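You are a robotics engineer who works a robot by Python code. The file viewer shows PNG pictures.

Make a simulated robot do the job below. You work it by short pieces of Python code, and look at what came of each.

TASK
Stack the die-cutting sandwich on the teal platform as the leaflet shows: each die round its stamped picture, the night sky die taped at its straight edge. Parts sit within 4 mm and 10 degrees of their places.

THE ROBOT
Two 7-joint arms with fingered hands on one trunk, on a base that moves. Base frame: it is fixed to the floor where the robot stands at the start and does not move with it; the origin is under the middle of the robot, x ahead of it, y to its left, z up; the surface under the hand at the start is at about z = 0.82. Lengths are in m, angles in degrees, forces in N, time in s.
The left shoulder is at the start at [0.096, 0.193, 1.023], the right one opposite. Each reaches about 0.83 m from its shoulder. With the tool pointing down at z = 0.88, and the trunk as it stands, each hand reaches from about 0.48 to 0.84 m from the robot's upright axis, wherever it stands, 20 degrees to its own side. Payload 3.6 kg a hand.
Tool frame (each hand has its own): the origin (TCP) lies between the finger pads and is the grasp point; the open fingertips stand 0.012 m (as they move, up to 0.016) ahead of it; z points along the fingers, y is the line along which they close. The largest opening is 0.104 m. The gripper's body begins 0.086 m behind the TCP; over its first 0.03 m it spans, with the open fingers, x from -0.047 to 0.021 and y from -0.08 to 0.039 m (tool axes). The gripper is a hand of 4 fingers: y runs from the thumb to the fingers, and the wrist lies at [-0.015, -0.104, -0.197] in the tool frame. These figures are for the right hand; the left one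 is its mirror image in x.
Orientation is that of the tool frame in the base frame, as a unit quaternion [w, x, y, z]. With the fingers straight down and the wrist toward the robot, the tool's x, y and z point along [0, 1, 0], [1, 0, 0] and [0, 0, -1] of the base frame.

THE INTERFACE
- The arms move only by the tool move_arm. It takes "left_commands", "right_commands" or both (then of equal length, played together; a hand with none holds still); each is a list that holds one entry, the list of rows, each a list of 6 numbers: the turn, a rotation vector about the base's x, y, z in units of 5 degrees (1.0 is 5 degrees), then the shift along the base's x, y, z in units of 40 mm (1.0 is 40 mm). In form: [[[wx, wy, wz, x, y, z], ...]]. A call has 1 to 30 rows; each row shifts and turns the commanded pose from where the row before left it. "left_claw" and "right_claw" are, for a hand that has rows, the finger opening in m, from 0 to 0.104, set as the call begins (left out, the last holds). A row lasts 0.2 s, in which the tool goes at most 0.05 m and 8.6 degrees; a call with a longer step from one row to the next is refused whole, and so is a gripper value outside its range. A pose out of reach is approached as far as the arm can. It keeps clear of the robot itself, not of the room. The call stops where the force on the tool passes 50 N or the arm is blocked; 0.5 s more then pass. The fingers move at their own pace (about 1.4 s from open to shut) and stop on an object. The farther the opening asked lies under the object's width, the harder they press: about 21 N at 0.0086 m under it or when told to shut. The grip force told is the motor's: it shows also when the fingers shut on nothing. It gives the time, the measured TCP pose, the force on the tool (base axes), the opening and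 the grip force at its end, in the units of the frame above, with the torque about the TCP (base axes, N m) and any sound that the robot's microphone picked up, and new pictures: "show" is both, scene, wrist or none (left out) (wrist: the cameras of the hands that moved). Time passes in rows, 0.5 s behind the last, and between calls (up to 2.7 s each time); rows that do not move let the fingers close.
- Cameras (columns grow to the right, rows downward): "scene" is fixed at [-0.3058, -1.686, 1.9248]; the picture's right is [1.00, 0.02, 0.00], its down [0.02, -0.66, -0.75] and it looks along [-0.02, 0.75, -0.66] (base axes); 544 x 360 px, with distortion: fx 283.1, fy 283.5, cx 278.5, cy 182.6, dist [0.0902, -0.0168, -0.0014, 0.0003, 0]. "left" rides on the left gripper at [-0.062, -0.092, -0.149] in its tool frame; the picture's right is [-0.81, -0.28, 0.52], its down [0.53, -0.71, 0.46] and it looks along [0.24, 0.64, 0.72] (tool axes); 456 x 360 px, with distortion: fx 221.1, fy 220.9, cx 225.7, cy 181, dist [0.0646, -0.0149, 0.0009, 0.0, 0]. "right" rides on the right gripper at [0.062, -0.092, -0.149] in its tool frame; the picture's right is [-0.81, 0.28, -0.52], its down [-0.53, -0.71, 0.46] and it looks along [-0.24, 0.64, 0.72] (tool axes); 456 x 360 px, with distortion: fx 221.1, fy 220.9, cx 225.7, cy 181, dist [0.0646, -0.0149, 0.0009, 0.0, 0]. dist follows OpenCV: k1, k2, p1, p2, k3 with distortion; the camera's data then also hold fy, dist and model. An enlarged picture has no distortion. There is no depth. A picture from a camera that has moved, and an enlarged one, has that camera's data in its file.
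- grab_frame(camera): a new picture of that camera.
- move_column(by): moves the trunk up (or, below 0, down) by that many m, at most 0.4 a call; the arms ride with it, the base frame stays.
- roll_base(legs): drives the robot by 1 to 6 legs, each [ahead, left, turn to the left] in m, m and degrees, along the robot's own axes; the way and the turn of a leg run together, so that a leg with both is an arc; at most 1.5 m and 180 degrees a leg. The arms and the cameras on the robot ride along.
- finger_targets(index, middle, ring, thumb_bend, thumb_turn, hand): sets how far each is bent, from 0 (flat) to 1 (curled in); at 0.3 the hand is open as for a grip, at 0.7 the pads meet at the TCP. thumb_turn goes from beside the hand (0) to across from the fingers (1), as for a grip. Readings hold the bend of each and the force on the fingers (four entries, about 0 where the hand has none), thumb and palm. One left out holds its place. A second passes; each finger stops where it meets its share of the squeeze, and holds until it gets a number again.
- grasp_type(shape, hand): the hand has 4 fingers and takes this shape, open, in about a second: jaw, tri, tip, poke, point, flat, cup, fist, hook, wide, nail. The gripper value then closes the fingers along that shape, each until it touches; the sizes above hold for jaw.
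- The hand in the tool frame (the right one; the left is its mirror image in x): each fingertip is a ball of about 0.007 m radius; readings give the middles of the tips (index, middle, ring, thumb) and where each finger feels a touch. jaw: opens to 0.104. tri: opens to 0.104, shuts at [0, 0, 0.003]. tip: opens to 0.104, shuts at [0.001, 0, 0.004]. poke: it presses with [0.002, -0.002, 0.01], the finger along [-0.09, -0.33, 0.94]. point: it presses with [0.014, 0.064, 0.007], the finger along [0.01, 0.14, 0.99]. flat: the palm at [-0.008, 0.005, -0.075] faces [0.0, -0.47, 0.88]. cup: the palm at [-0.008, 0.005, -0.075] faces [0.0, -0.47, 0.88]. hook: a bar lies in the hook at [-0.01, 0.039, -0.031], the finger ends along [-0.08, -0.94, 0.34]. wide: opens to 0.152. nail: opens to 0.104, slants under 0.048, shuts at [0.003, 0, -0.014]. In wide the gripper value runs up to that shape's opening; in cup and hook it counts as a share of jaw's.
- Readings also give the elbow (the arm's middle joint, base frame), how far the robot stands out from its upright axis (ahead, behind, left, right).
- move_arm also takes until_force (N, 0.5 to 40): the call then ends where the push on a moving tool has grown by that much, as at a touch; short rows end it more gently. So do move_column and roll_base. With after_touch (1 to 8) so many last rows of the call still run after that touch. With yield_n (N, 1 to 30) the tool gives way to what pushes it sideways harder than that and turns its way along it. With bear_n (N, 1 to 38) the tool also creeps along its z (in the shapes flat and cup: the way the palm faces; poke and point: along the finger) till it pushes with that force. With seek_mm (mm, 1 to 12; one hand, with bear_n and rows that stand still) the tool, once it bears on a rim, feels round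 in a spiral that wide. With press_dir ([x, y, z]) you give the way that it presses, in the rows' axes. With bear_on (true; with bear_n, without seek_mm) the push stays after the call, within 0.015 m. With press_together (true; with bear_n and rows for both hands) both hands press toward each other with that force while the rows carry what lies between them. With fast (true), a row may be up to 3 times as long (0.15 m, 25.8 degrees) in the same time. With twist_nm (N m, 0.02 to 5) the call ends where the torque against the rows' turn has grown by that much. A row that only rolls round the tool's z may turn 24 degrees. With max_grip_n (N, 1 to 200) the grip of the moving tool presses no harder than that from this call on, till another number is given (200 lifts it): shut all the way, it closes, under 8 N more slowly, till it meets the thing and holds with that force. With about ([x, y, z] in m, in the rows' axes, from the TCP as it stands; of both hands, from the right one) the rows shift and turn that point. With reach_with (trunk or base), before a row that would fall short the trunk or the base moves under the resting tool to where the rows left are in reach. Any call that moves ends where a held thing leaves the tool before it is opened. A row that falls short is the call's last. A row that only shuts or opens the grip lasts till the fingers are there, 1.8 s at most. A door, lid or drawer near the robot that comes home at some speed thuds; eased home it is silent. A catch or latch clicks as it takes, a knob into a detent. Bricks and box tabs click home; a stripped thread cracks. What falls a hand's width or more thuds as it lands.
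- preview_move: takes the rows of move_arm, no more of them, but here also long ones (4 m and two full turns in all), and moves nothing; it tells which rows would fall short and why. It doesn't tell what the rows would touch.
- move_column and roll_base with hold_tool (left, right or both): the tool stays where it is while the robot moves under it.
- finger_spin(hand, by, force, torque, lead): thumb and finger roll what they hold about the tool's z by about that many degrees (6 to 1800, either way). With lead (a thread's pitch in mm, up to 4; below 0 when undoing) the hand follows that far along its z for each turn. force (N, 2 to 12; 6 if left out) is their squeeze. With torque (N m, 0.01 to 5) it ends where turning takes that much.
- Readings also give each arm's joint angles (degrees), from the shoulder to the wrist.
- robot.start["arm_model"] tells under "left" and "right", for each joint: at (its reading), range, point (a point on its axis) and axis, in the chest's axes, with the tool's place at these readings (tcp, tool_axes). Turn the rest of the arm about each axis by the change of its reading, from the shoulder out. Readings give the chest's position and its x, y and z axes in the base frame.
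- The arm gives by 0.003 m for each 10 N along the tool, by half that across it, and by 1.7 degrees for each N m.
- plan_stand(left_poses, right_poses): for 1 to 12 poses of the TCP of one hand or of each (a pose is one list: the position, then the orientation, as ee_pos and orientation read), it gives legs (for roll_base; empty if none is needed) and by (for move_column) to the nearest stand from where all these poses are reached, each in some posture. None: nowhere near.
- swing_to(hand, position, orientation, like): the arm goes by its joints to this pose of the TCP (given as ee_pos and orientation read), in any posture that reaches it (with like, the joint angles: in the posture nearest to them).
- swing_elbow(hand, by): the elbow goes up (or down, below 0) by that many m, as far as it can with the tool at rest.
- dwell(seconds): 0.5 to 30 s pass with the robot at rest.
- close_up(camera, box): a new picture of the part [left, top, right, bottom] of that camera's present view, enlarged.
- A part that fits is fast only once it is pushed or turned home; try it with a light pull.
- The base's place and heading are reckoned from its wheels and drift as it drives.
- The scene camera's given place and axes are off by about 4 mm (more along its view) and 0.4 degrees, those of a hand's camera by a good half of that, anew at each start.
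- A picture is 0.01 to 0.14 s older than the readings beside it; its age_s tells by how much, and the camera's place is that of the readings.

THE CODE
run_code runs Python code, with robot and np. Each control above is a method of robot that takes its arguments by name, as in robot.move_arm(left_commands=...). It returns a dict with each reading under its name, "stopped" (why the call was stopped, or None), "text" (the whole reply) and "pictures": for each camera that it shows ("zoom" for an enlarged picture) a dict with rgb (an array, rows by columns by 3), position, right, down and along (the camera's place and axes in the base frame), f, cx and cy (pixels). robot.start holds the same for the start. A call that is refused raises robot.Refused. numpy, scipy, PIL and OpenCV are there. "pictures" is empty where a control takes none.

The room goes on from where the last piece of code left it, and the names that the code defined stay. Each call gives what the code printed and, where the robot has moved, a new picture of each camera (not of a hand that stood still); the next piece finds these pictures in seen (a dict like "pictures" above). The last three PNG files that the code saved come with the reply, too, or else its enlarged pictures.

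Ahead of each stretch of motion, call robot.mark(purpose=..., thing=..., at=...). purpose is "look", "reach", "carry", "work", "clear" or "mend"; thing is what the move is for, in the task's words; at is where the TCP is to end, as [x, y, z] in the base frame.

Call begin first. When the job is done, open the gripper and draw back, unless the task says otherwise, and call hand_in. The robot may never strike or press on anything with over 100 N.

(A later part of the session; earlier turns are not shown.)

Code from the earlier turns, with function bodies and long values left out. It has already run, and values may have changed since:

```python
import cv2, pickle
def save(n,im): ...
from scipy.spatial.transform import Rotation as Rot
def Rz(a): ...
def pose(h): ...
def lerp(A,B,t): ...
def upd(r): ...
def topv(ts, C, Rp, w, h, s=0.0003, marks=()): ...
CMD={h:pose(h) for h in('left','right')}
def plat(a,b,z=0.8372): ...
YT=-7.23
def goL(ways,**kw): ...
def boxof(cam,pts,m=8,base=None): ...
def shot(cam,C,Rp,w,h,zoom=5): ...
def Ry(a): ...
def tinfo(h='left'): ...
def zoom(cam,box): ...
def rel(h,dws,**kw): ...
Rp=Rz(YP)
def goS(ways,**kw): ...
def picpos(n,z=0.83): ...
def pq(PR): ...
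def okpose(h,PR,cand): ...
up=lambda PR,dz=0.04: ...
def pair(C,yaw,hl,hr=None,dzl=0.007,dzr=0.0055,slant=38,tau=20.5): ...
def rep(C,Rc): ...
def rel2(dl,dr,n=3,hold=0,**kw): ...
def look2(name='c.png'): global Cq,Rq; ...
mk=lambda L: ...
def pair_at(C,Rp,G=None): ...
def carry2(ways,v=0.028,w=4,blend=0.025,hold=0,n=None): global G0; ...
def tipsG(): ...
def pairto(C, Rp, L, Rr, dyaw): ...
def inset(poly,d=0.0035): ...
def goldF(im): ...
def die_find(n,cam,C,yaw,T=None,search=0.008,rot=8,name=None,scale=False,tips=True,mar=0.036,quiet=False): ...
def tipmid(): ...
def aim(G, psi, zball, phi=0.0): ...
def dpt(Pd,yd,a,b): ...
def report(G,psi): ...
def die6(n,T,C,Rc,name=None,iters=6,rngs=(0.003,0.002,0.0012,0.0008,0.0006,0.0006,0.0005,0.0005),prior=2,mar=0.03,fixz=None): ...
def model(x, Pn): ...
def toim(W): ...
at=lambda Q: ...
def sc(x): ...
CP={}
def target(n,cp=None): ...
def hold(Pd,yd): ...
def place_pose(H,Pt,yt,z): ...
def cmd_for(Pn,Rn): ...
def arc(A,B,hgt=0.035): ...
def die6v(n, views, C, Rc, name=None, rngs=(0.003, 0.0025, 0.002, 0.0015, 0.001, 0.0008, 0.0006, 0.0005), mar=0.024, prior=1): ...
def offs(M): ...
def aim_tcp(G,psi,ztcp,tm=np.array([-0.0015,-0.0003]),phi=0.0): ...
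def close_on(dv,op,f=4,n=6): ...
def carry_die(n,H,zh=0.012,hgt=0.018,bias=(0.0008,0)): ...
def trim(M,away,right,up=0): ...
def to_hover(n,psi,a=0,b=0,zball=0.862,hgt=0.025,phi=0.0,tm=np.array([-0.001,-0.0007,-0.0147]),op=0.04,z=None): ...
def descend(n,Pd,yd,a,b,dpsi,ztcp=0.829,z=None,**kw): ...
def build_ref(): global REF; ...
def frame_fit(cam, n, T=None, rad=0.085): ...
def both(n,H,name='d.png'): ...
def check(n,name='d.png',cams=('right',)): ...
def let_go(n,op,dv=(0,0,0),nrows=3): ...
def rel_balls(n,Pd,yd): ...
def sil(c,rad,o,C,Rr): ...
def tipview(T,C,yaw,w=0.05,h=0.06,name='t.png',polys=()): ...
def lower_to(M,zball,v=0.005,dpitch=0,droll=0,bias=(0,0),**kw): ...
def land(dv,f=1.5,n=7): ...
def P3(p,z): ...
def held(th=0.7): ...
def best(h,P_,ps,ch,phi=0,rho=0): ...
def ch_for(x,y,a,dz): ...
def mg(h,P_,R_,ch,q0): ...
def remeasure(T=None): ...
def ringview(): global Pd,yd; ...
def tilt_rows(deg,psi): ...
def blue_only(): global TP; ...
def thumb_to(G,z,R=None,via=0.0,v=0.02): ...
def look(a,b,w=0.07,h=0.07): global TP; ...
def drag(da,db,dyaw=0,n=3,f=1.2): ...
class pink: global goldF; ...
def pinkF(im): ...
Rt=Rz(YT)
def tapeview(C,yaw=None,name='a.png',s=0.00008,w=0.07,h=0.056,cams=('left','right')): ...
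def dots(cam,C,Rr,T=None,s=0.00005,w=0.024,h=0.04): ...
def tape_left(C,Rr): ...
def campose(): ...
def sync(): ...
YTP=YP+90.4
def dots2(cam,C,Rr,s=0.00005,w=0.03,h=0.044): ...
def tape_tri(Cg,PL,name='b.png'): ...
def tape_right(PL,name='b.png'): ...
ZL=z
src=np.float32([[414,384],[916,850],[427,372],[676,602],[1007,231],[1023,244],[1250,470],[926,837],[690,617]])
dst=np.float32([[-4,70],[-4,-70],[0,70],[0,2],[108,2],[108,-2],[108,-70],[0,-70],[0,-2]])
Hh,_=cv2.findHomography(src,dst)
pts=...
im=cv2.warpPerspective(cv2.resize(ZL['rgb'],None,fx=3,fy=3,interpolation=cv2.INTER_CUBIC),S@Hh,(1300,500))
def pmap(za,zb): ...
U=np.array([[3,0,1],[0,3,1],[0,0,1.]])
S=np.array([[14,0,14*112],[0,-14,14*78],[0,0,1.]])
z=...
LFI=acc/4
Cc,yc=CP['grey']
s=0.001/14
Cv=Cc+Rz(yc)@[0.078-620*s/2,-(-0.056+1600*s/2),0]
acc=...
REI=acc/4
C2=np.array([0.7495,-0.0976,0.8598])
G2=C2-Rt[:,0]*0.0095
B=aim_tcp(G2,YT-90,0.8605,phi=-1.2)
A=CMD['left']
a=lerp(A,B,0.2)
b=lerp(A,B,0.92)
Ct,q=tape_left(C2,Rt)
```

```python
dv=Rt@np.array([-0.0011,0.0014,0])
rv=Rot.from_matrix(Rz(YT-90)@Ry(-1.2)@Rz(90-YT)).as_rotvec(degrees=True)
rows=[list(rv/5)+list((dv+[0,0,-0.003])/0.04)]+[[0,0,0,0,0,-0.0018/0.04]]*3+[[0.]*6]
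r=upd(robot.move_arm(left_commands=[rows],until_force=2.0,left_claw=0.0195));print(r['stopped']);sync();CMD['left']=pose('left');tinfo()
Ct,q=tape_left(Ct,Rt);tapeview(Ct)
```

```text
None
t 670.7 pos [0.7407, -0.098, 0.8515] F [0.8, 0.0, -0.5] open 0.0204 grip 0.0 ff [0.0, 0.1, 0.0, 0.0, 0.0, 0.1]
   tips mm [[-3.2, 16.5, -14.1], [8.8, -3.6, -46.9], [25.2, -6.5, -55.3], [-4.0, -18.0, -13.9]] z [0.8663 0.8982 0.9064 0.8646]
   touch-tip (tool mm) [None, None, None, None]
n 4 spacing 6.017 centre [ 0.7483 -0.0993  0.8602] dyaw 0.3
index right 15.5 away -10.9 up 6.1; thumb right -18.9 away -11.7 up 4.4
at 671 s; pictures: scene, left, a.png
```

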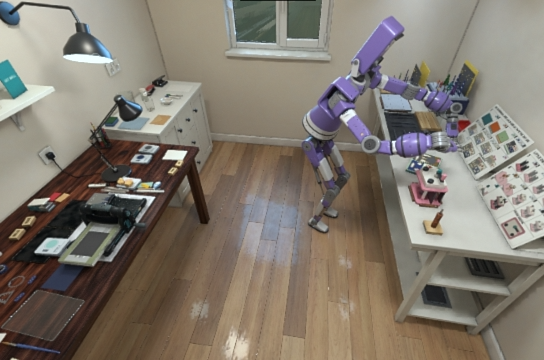

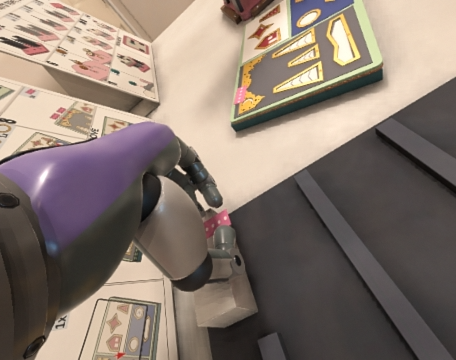

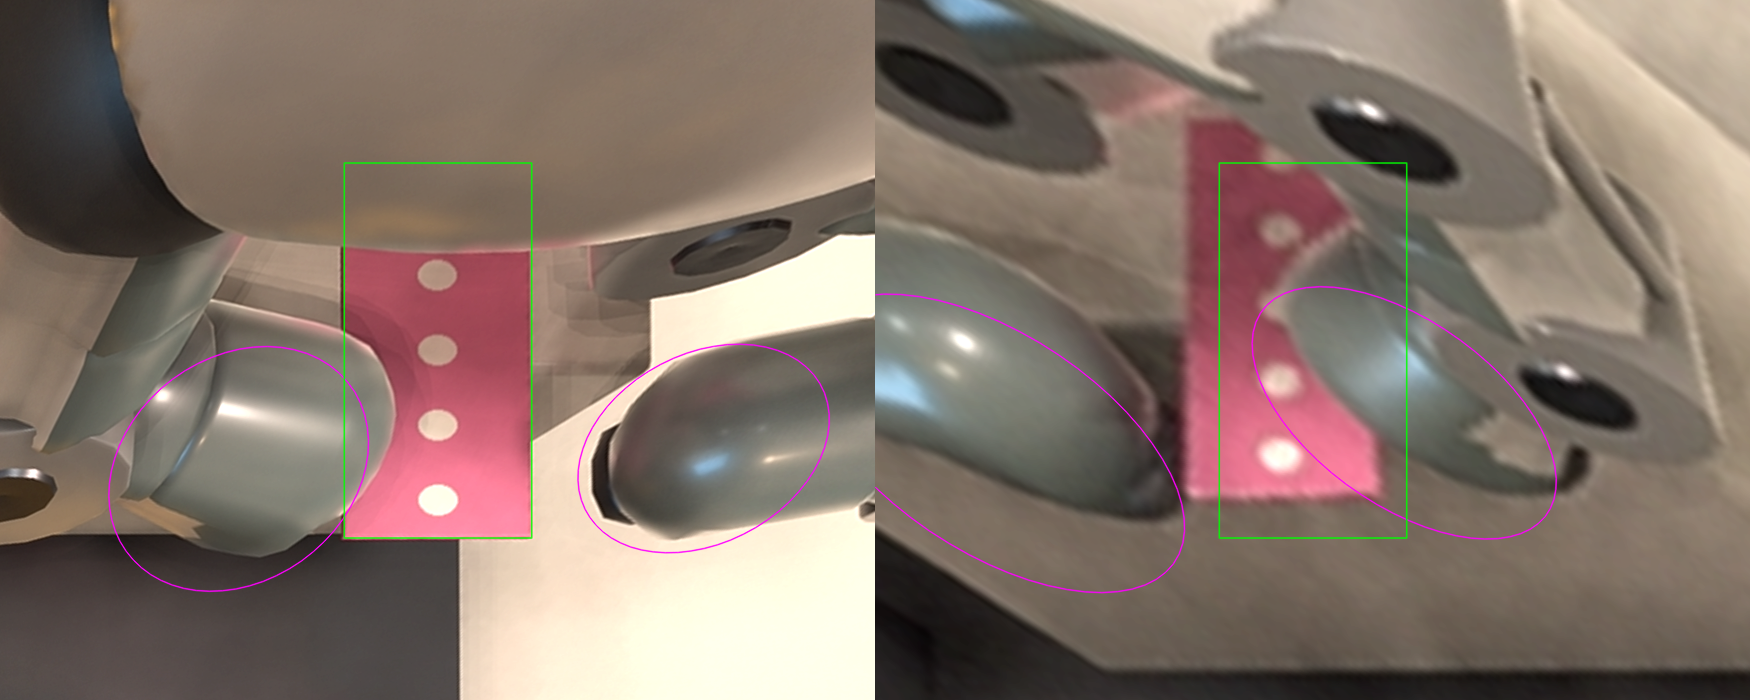

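```python
r=close_on([0,0,0.0004],0.005,f=1.5,n=6);sync()
tapeview(Ct)
bx=boxof('right',[Ct+Rt@[a,b,c] for a in(-.025,.02) for b in (-.03,.03) for c in (-0.005,0.02)],2);z=zoom('right',bx);save('b.png',cv2.resize(z['rgb'],None,fx=2,fy=2,interpolation=cv2.INTER_CUBIC))
```

```text
t 672.6 pos [0.7428, -0.097, 0.8511] F [0.0, 1.0, 2.6] open 0.0091 grip 1.5 ff [0.9, 0.0, 0.0, 0.0, 2.2, 0.1]
   tips mm [[-2.6, 9.9, -12.5], [10.0, -4.3, -50.0], [25.3, -7.2, -57.7], [-3.1, -14.0, -15.0]] z [0.864  0.9009 0.9084 0.8655]
   touch-tip (tool mm) [[-0.8, -4.0, 4.6], None, None, [0.1, 5.0, 6.3]]
at 673 s; pictures: scene, left, a.png, b.png
```

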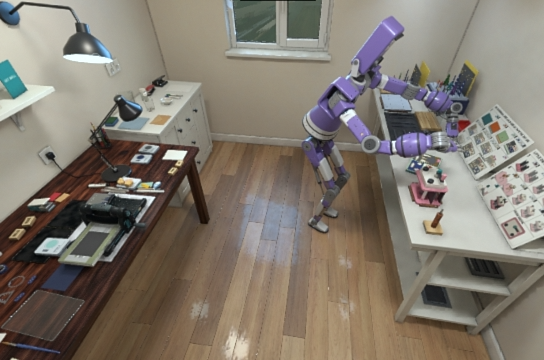

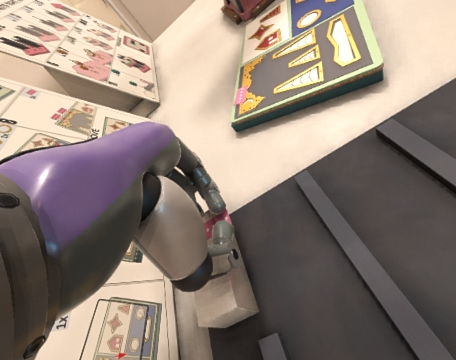

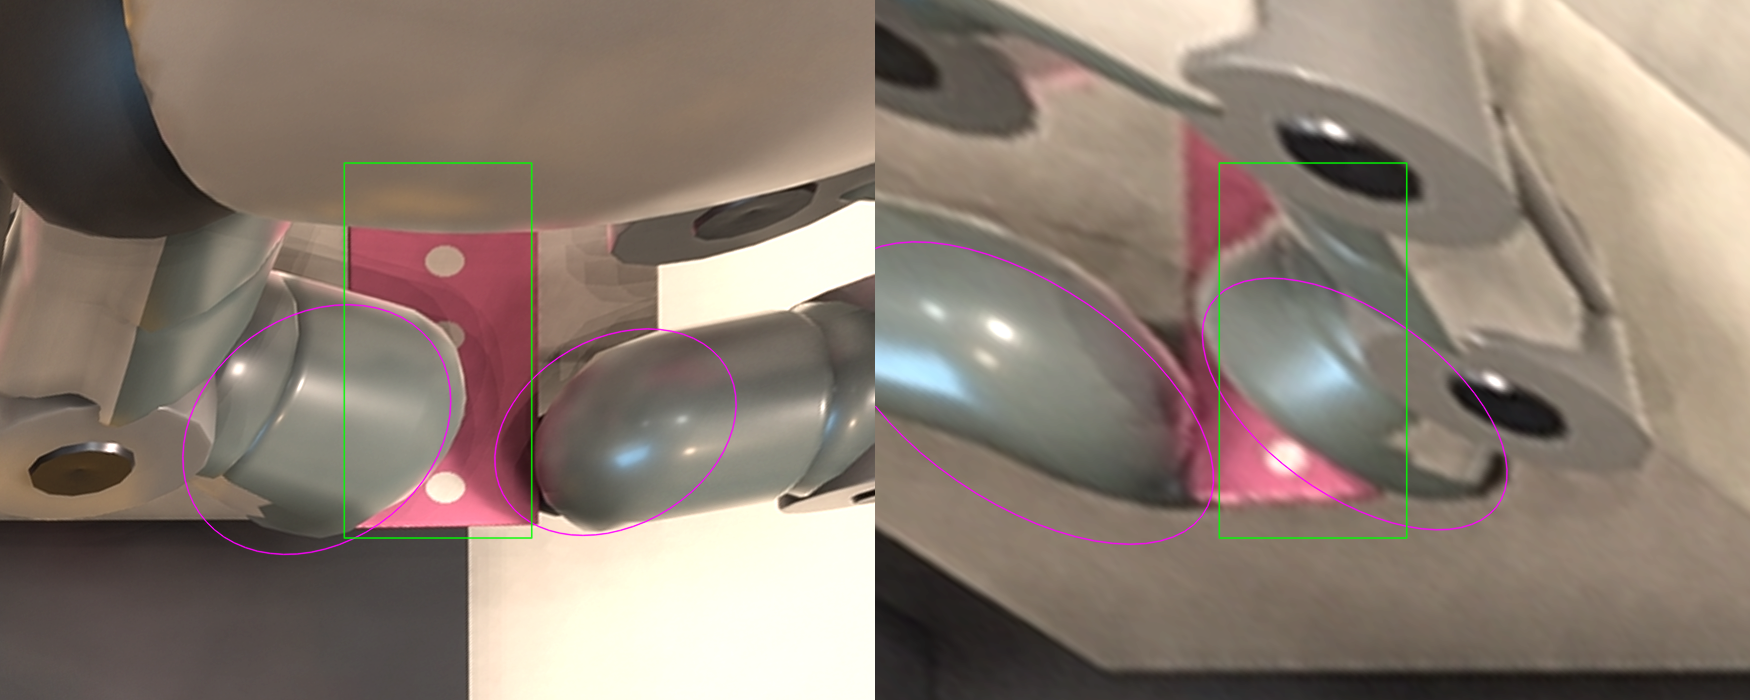

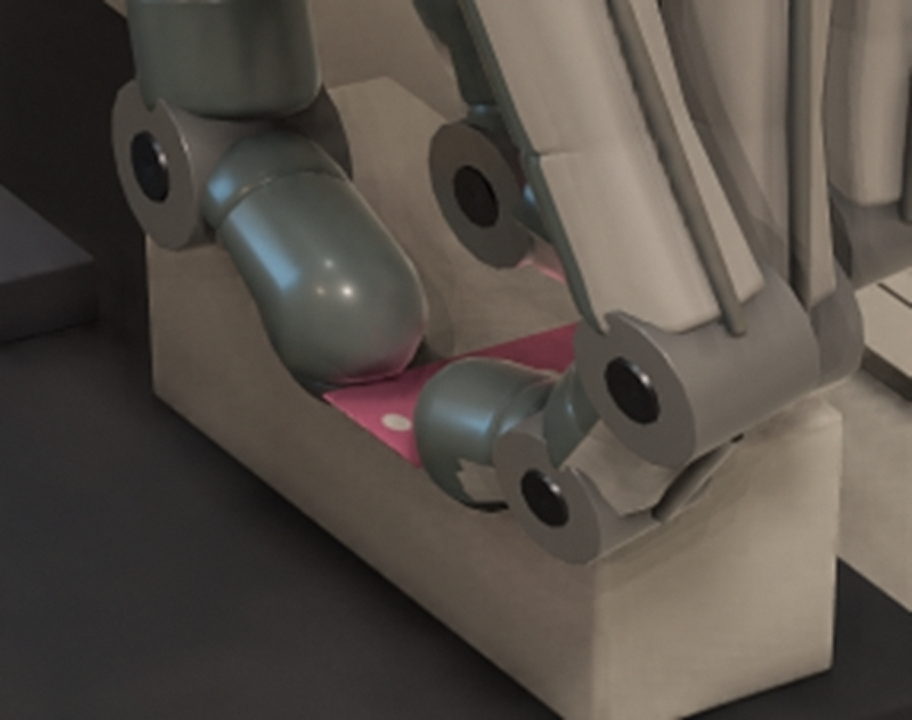

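```python
PL2=plat(-33.2,61.9,0.8386)
robot.mark(purpose='carry',thing='tape',at=[float(PL2[0]),float(PL2[1]),0.833])
Ch=Ct+Rt@[0.001,-0.0006,0]
P,R=pose('left');HT=((Ch-P)@R,R.T@Rt)
r=rel('left',[[0,0,0.002],[0,0,0.004],[0,0,0.006]]);sync();tinfo()
P,R=pose('left');tapeview(P+R@HT[0])
bx=boxof('right',[P+R@HT[0]+Rt@[a,b,c] for a in(-.025,.02) for b in (-.03,.03) for c in (-0.015,0.02)],2);z=zoom('right',bx);save('b.png',cv2.resize(z['rgb'],None,fx=2,fy=2,interpolation=cv2.INTER_CUBIC))
```

```text
t 673.6 pos [0.7427, -0.0957, 0.8647] F [-0.7, -0.6, -0.2] open 0.0072 grip 1.6 ff [2.4, 0.0, 0.0, 0.0, 2.1, 0.0]
   tips mm [[-3.0, 9.5, -12.9], [10.0, -4.3, -50.0], [25.3, -7.2, -57.7], [-3.4, -12.3, -15.5]] z [0.878  0.9145 0.922  0.8797]
   touch-tip (tool mm) [[0.3, -4.3, 4.3], None, None, [-1.8, 3.5, 7.3]]
at 674 s; pictures: scene, left, a.png, b.png
```

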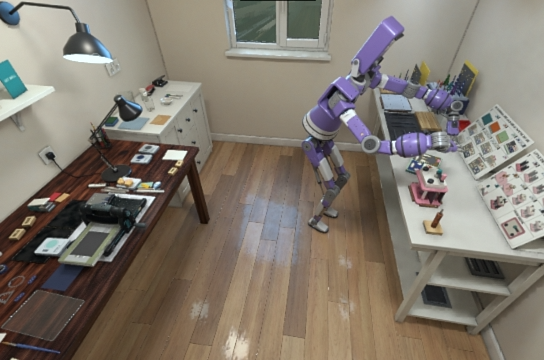

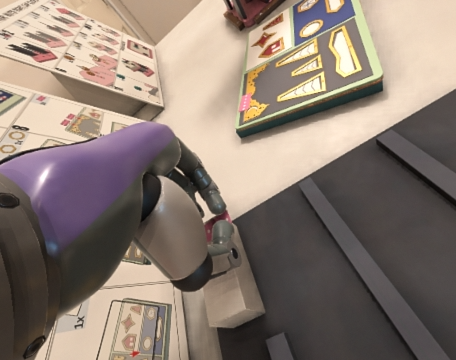

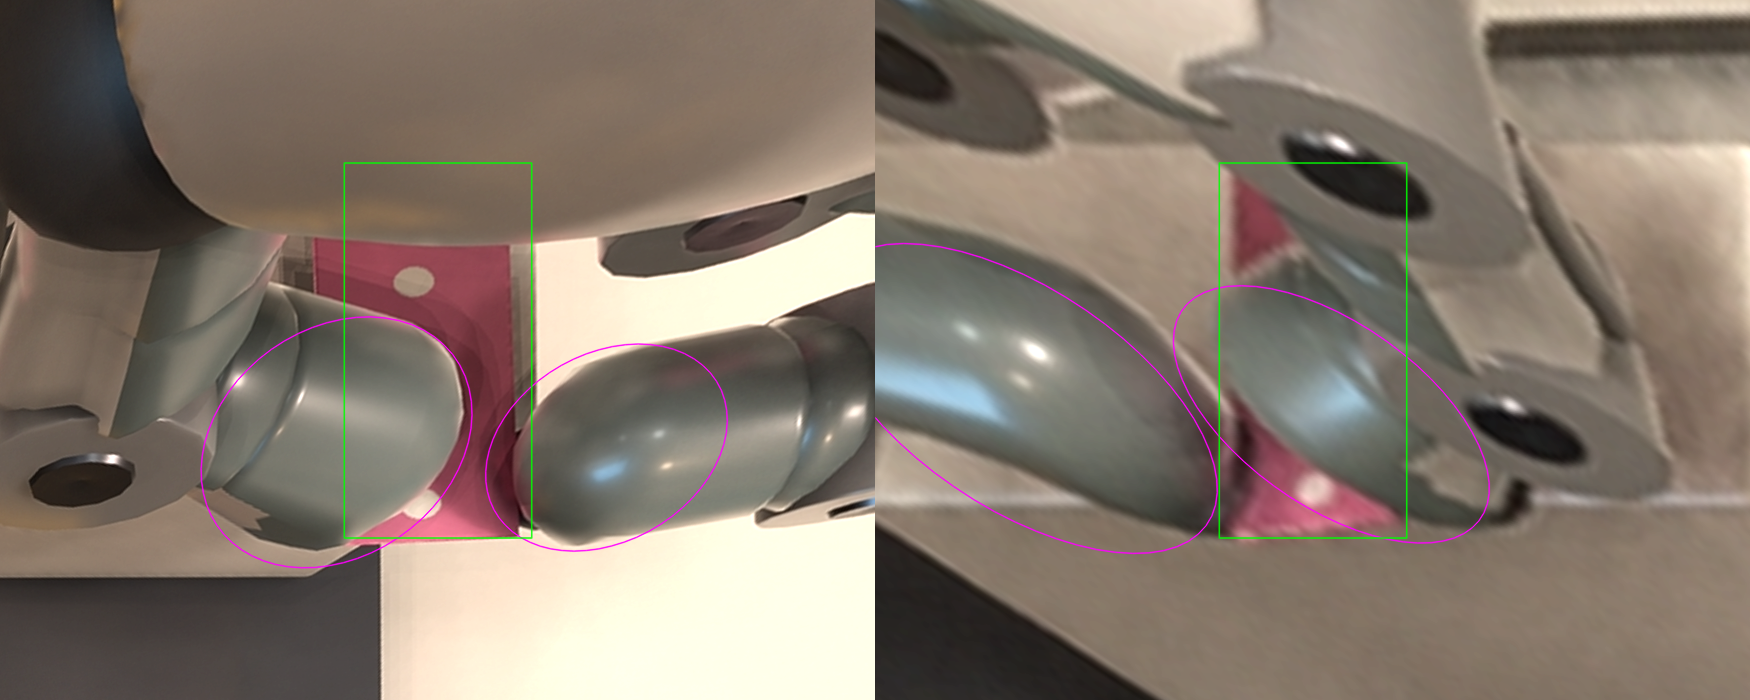

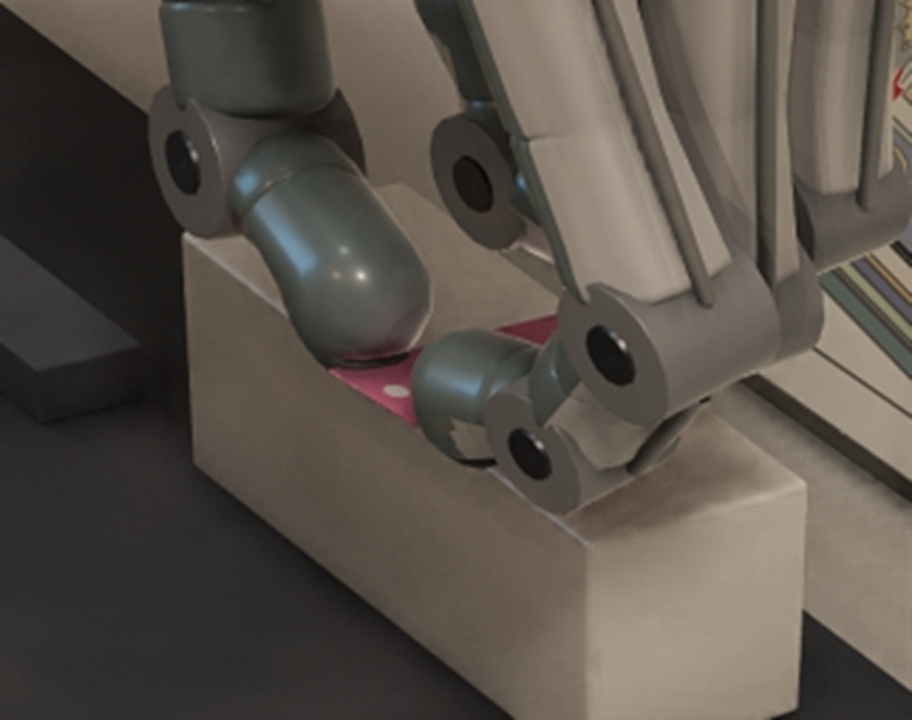

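```python
PL2=plat(-33.3,62.5,0.8389)
P,R=pose('left');Ch=P+R@HT[0]+Rt@[0,0.0015,0];HT=((Ch-P)@R,R.T@Rz(YT+1.2));print(HT[0])
CMD['left']=pose('left')
B=place_pose(HT,PL2+Rp@[-0.002,0,0],YTP+1.0,0.8389+0.008);A=CMD['left']
a=lerp(A,B,0.15);b=lerp(A,B,0.85)
r=goL([(np.r_[a[0][:2],A[0][2]+0.006],a[1]),(np.r_[b[0][:2],B[0][2]+0.018],b[1]),B],blend=0.015,v=0.025,w=7)
sync();tinfo()
P,R=pose('left');X=tape_tri(P+R@HT[0],PL2)
bx=boxof('right',[P+R@HT[0]+Rp@[a,b,c] for a in(-.03,.03) for b in (-.03,.03) for c in (-0.015,0.02)],2);z=zoom('right',bx);save('c.png',cv2.resize(z['rgb'],None,fx=2,fy=2,interpolation=cv2.INTER_CUBIC))
```

```text
[ 0.0074 -0.0011 -0.0082]
left rows 12 err mm [ 0.8 -1.5 -1.6] deg [0.31 0.13 0.04]
t 676.3 pos [0.6302, -0.2941, 0.838] F [0.7, 0.4, -0.3] open 0.0066 grip 1.8 ff [0.3, 0.1, 0.0, 0.1, 0.2, 0.0]
   tips mm [[-3.4, 8.7, -14.0], [10.0, -4.3, -50.0], [25.3, -7.2, -57.7], [-3.4, -12.3, -15.5]] z [0.8523 0.8878 0.8954 0.853 ]
   touch-tip (tool mm) [[-0.6, -3.4, 5.6], None, None, None]
left frame [-0.8 -0.4  0. ] 0.38 [[0.53, -12.28, 0.19], [-1.07, 5.27, 0.37]]
right frame [-0.1  0.   0. ] 0.5 [[1.28, -12.13, 0.32], [1.18, -6.38, 0.2], [0.83, -0.43, 0.17], [0.33, 5.37, 0.28], [-0.12, 11.07, 0.29]]
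dot 0 right 14.1 away 0.9 up 6.7 [0.1 0.1]
dot 3 right -4.2 away 0.1 up 5.6 [0.1 0.1]
at 676 s; pictures: scene, left, b.png, c.png
```

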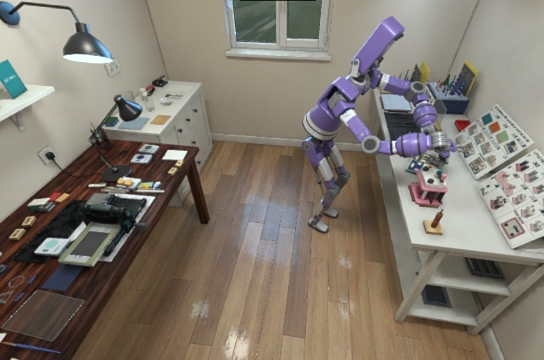

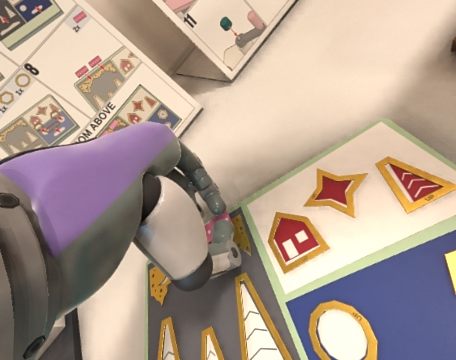

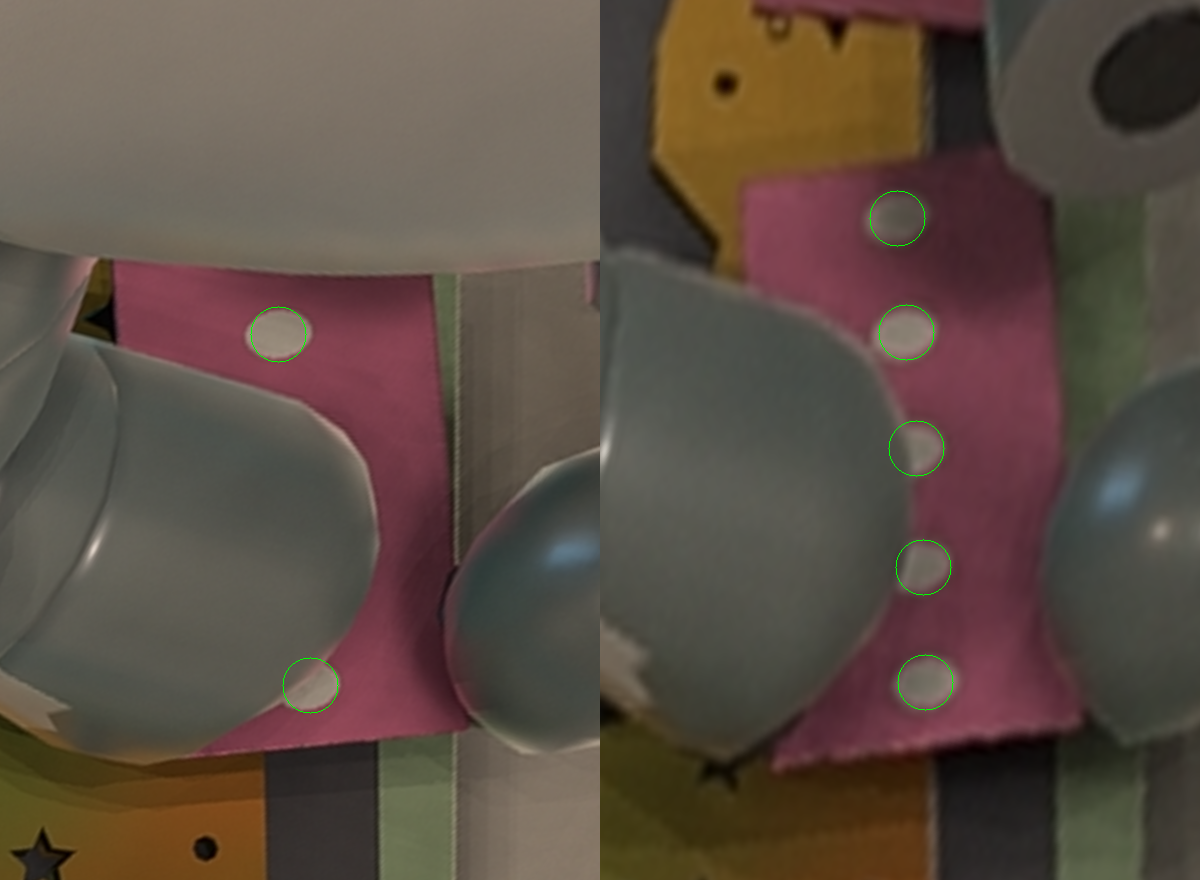

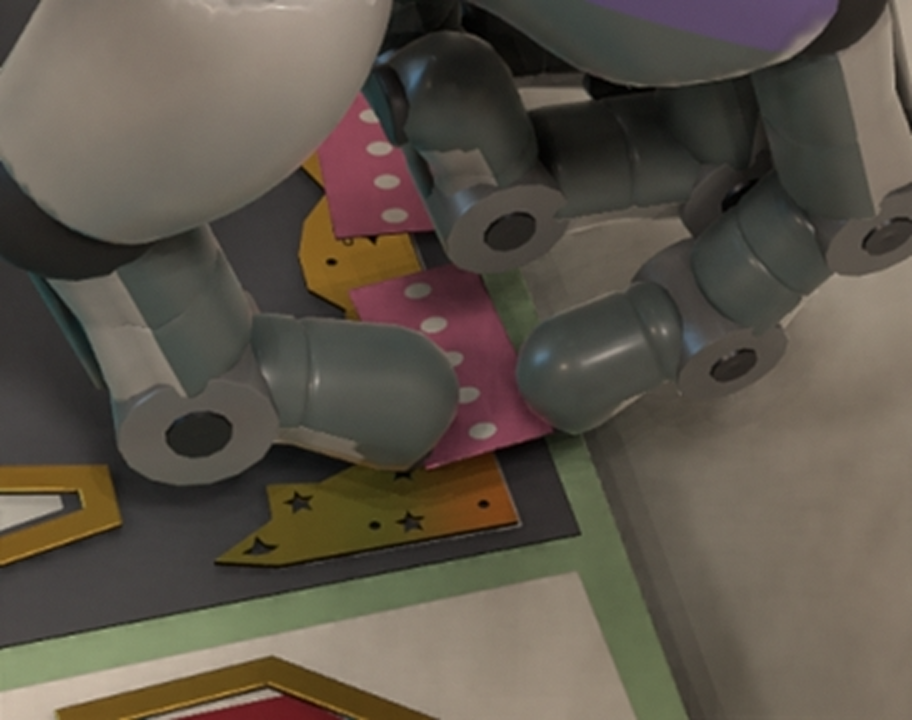

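```python
d=Rp@np.array([-0.0022,0.0016,0])+[0,0,-0.0038]
r=rel('left',[d/2,d/2,[0,0,0]]);sync();tinfo()
X=tape_tri(PL2+[0,0,0.002],PL2)
```

```text
t 677.1 pos [0.6284, -0.2926, 0.8338] F [0.4, 0.3, 1.3] open 0.0066 grip 1.5 ff [0.3, 0.1, 0.0, 0.0, 0.2, 0.0]
   tips mm [[-3.4, 8.7, -14.0], [10.0, -4.3, -50.0], [25.3, -7.2, -57.7], [-3.4, -12.3, -15.5]] z [0.8481 0.8836 0.8912 0.8488]
   touch-tip (tool mm) [[-0.2, -4.1, 5.1], None, None, None]
left frame [-0.8 -2.2  0. ] 0.51 [[-1.82, -13.92, 0.19], [-3.37, 3.77, 0.37]]
right frame [-0.2  0.   0. ] 0.5 [[-1.42, -11.48, 0.32], [-1.52, -5.63, 0.21], [-1.87, 0.27, 0.18], [-2.37, 6.12, 0.29], [-2.82, 11.87, 0.3]]
dot 0 right 12.0 away -1.3 up 2.6 [0. 0.]
dot 3 right -6.3 away -2.2 up 1.6 [0.1 0.1]
at 677 s; pictures: scene, left, b.png
```

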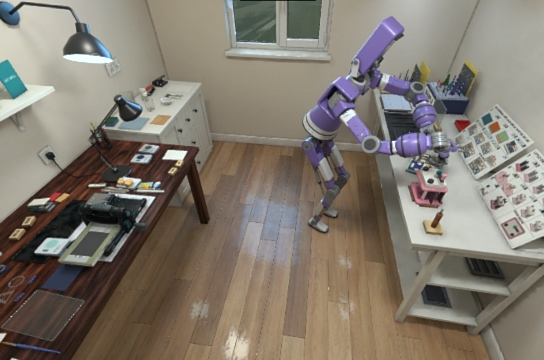

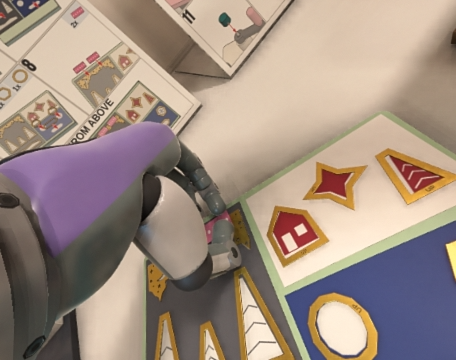

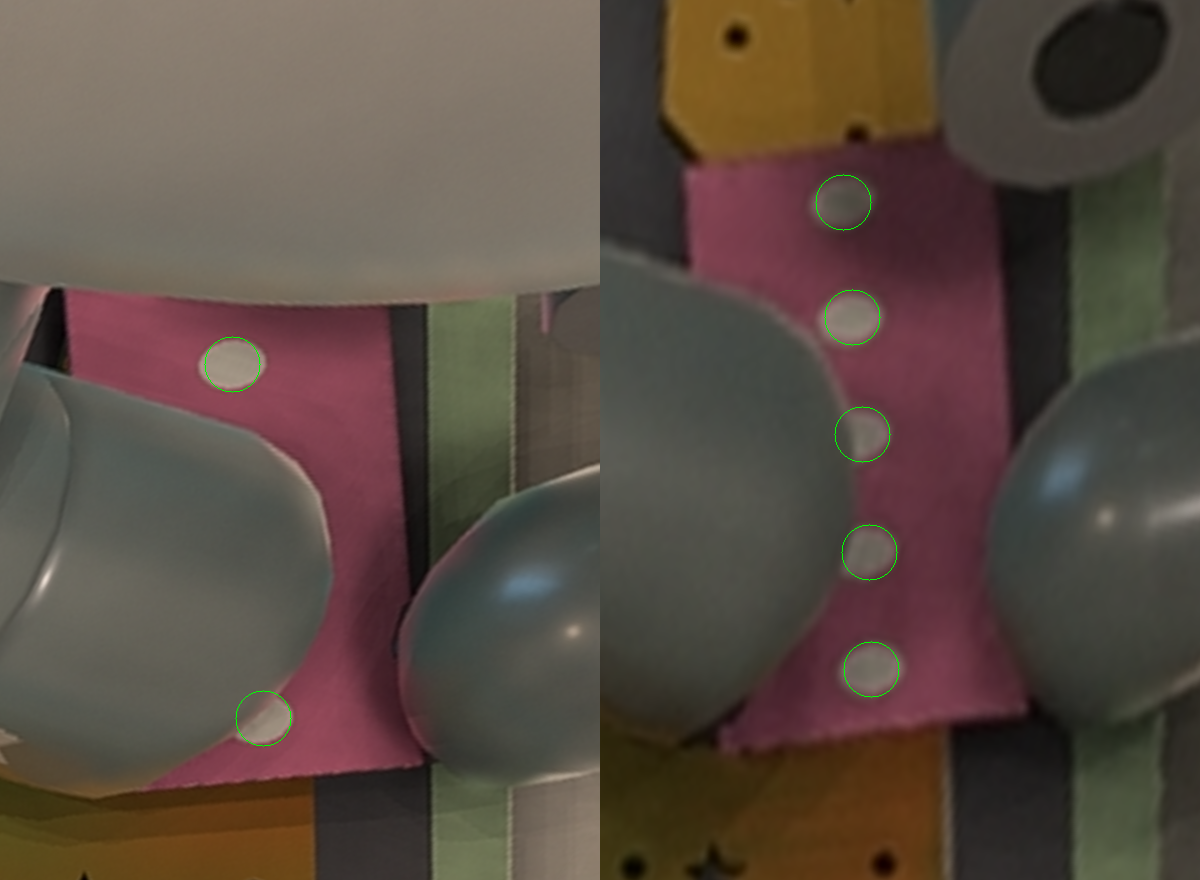

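```python
r=rel('left',[[0,0,0]]*4,left_claw=0.0135);sync();tinfo()
X=tape_tri(PL2,PL2)
bx=boxof('right',[PL2+Rp@[a,b,c] for a in(-.025,.025) for b in (-.025,.025) for c in (-0.002,0.01)],2);z=zoom('right',bx);save('c.png',cv2.resize(z['rgb'],None,fx=2,fy=2,interpolation=cv2.INTER_CUBIC))
```

```text
t 678.6 pos [0.6286, -0.2925, 0.834] F [-0.4, 0.2, 0.1] open 0.0137 grip 0.0 ff [0.0, 0.0, 0.0, 0.1, 0.3, 0.0]
   tips mm [[-2.6, 14.6, -13.6], [7.5, -4.2, -46.7], [24.9, -7.2, -55.4], [-2.9, -15.5, -14.7]] z [0.8482 0.8805 0.8891 0.848 ]
   touch-tip (tool mm) [None, None, None, [-5.5, 5.7, 7.0]]
left frame [-0.8 -2.2  0. ] 0.49 [[-1.97, -13.63, 0.39], [-1.17, -7.63, 0.17], [-0.57, -1.78, 0.18], [0.03, 4.27, 0.38]]
right frame [-0.1  0.   0. ] 0.53 [[-1.47, -10.98, 0.32], [-0.77, -5.08, 0.31], [-0.07, 0.82, 0.31], [0.68, 6.77, 0.31], [1.38, 12.68, 0.3]]
dot 0 right 11.7 away -1.6 up 0.8 [0.1 0.1]
dot 1 right 5.8 away -0.9 up 0.8 [0. 0.]
dot 2 right -0.1 away -0.2 up 0.7 [0.1 0.1]
dot 3 right -6.3 away 0.6 up 0.4 [0.1 0.1]
at 679 s; pictures: scene, left, b.png, c.png
```

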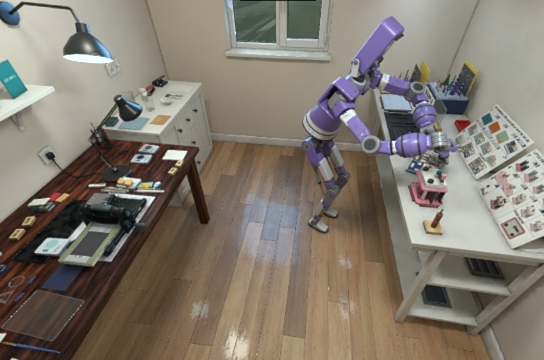

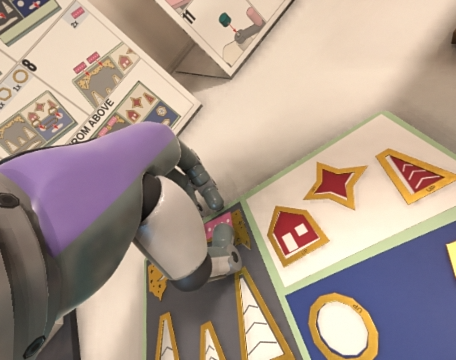

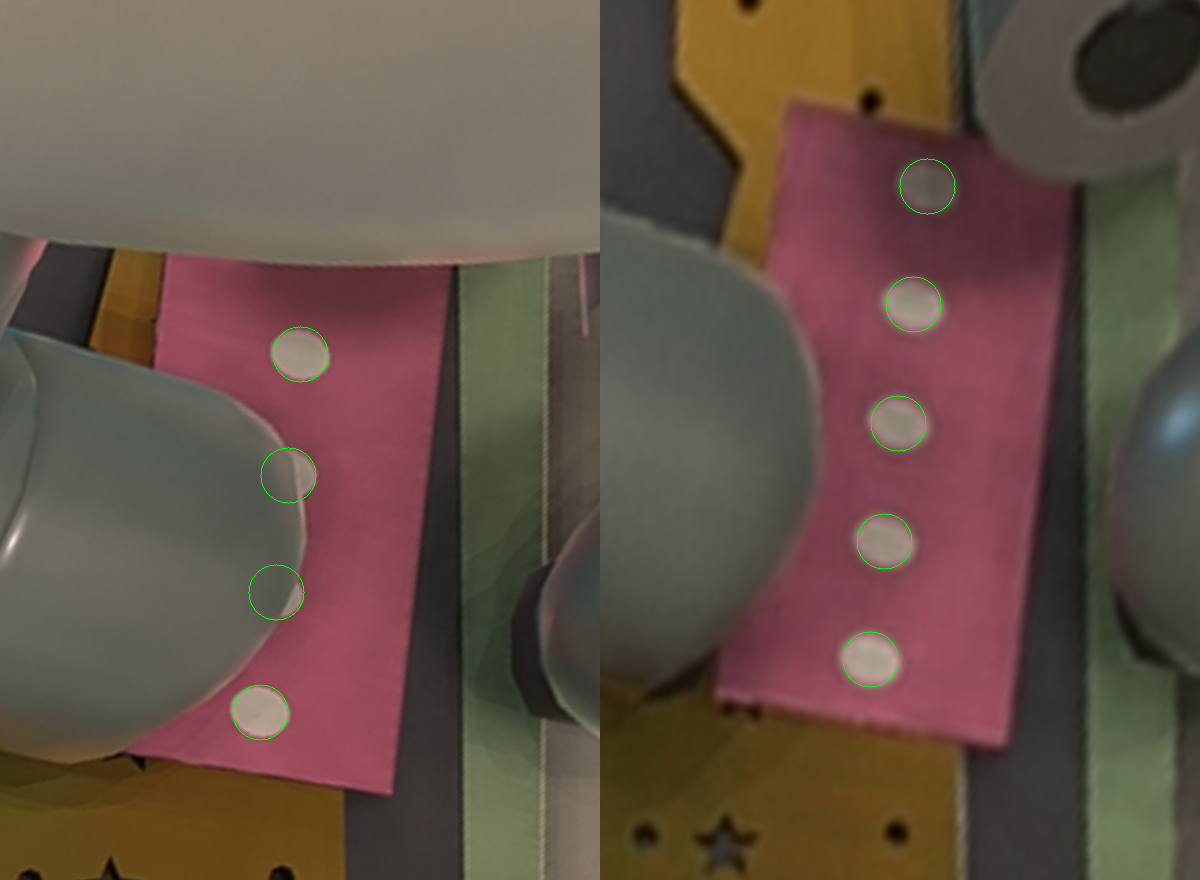

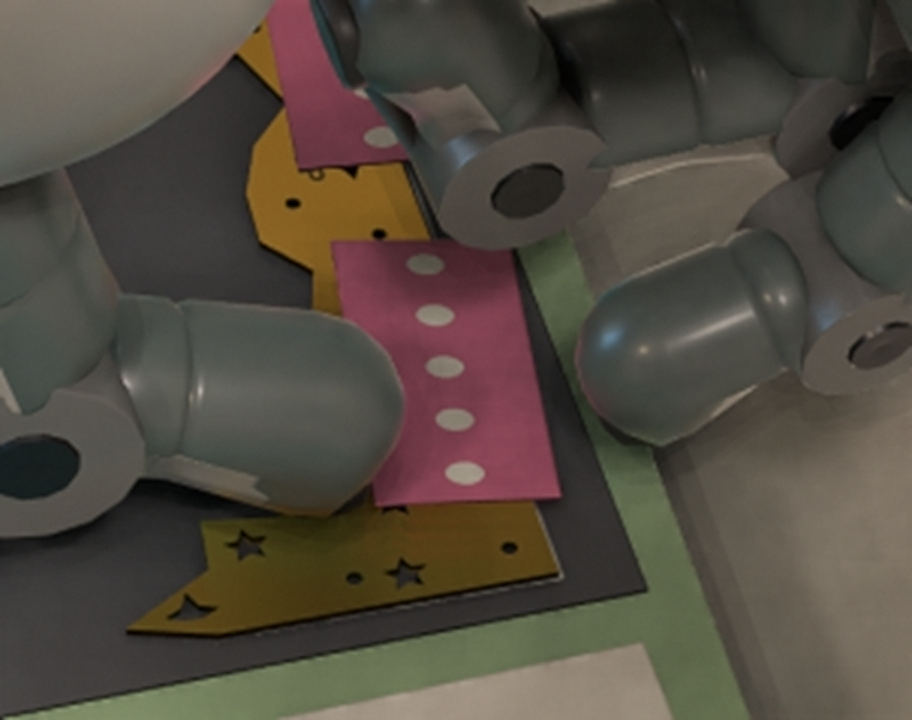

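```python
robot.mark(purpose='work',thing='tape',at=[0.6295,-0.293,0.834])
P,R=pose('left');ab=PL2+Rp@[0,0.002,0]-P
rows=[[0,0,2.2/5,0,0,0]]*3+[[0.]*6]
r=upd(robot.move_arm(left_commands=[rows],about=[float(x) for x in ab]));print(r['stopped']);sync();CMD['left']=pose('left');tinfo()
X=tape_tri(PL2,PL2)
bx=boxof('right',[PL2+Rp@[a,b,c] for a in(-.025,.025) for b in (-.025,.025) for c in (-0.002,0.01)],2);z=zoom('right',bx);save('c.png',cv2.resize(z['rgb'],None,fx=2,fy=2,interpolation=cv2.INTER_CUBIC))
```

```text
None
t 680.0 pos [0.6301, -0.2928, 0.8342] F [0.5, 0.0, 0.2] open 0.0138 grip 0.1 ff [0.0, 0.0, 0.1, 0.1, 0.4, 0.0]
   tips mm [[-2.6, 14.6, -13.6], [7.5, -4.2, -46.7], [24.9, -7.2, -55.4], [-3.5, -14.5, -14.3]] z [0.8484 0.8807 0.8893 0.8478]
   touch-tip (tool mm) [None, None, None, [-4.1, 5.4, 6.7]]
left frame [ 0.1 -0.7  0. ] 0.39 [[1.53, -12.83, 0.39], [1.03, 4.82, 0.37]]
right frame [-0.1  0.   0. ] 0.53 [[0.78, -11.43, 0.33], [0.72, -5.68, 0.32], [0.68, 0.12, 0.31], [0.68, 5.87, 0.31], [0.58, 11.62, 0.32]]
dot 0 right 12.9 away 0.4 up 1.7 [0. 0.]
dot 3 right -5.2 away 0.5 up 0.7 [0.1 0.1]
at 680 s; pictures: scene, left, b.png, c.png
```

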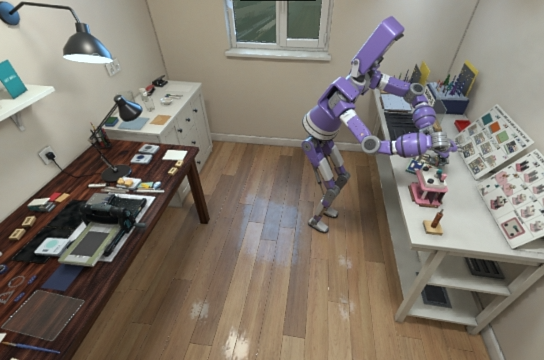

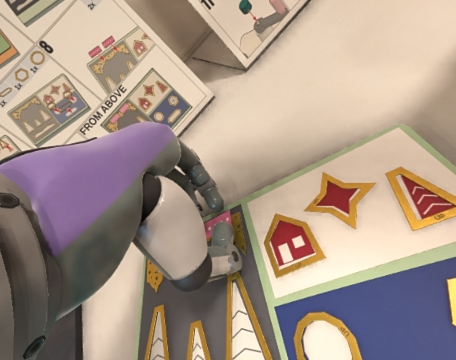

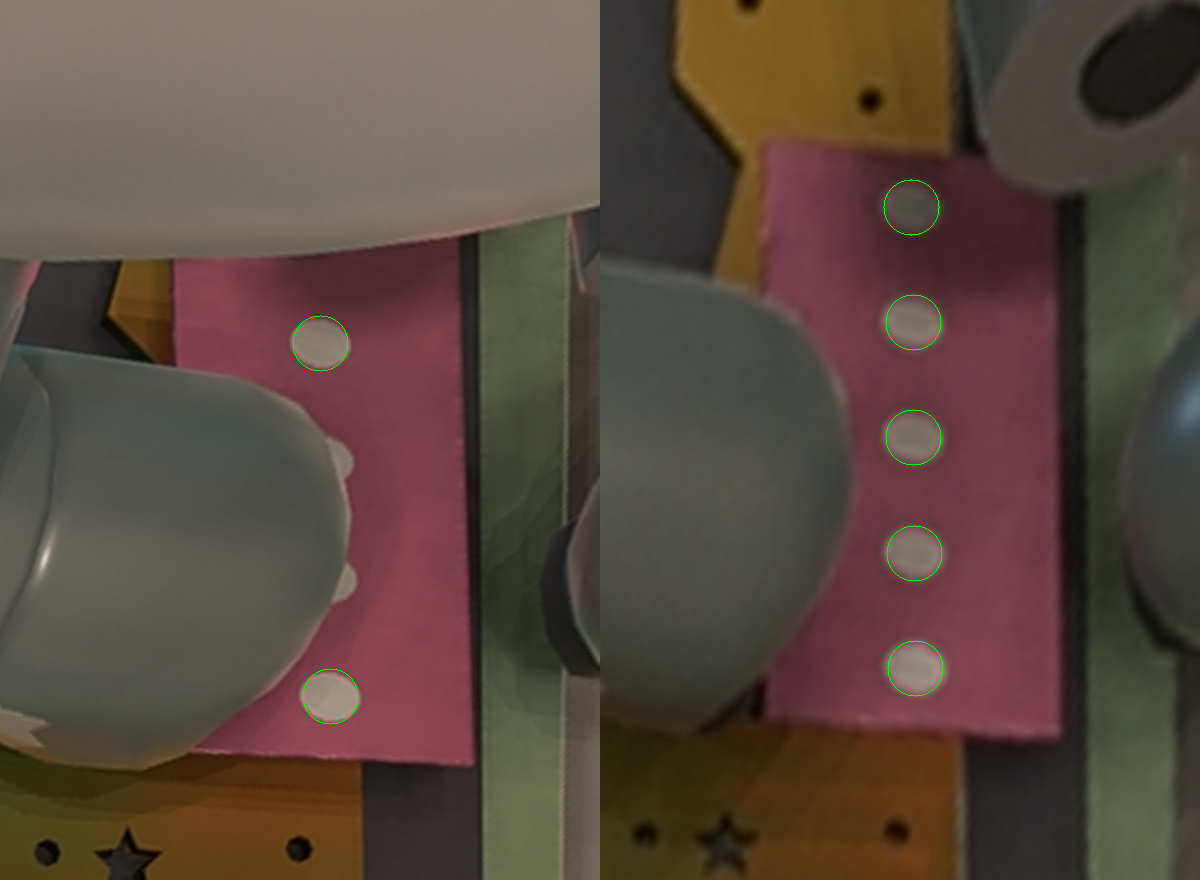

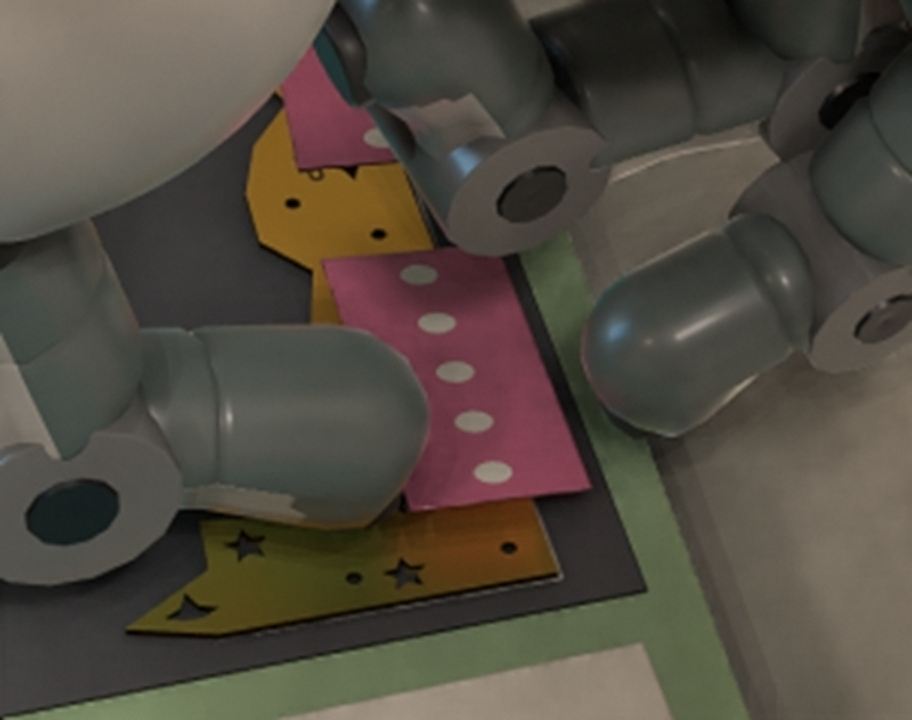

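```python
r=rel('left',[Rp@np.array([-0.0012,0,0]),Rp@np.array([-0.0012,0,0]),[0,0,0]]);sync();tinfo()
X=tape_tri(PL2,PL2)
bx=boxof('right',[PL2+Rp@[a,b,c] for a in(-.025,.025) for b in (-.025,.025) for c in (-0.002,0.01)],2);z=zoom('right',bx);save('c.png',cv2.resize(z['rgb'],None,fx=2,fy=2,interpolation=cv2.INTER_CUBIC))
```

```text
t 681.1 pos [0.6272, -0.2909, 0.8331] F [-0.6, -0.2, 0.1] open 0.0135 grip 0.1 ff [0.1, 0.0, 0.0, 0.1, 1.1, 0.0]
   tips mm [[-2.6, 14.6, -13.6], [7.5, -4.2, -46.7], [24.9, -7.2, -55.4], [-2.4, -15.4, -15.0]] z [0.8473 0.8796 0.8882 0.8474]
   touch-tip (tool mm) [None, None, None, [-1.7, 2.4, 8.1]]
left frame [-1.1 -2.   0. ] 0.54 [[-2.62, -14.33, 0.39], [-2.47, -8.33, 0.18], [-2.47, -2.38, 0.2], [-2.52, 3.72, 0.38]]
right frame [-0.1  0.   0. ] 0.54 [[-1.87, -12.02, 0.33], [-1.77, -6.03, 0.32], [-1.72, -0.03, 0.31], [-1.67, 6.02, 0.31], [-1.62, 11.97, 0.32]]
dot 0 right 12.7 away -1.9 up 0.7 [0. 0.]
dot 1 right 6.8 away -1.8 up 0.8 [0. 0.]
dot 2 right 0.8 away -1.9 up 0.8 [0. 0.]
dot 3 right -5.4 away -1.8 up 0.6 [0.1 0.1]
at 681 s; pictures: scene, b.png, c.png
```

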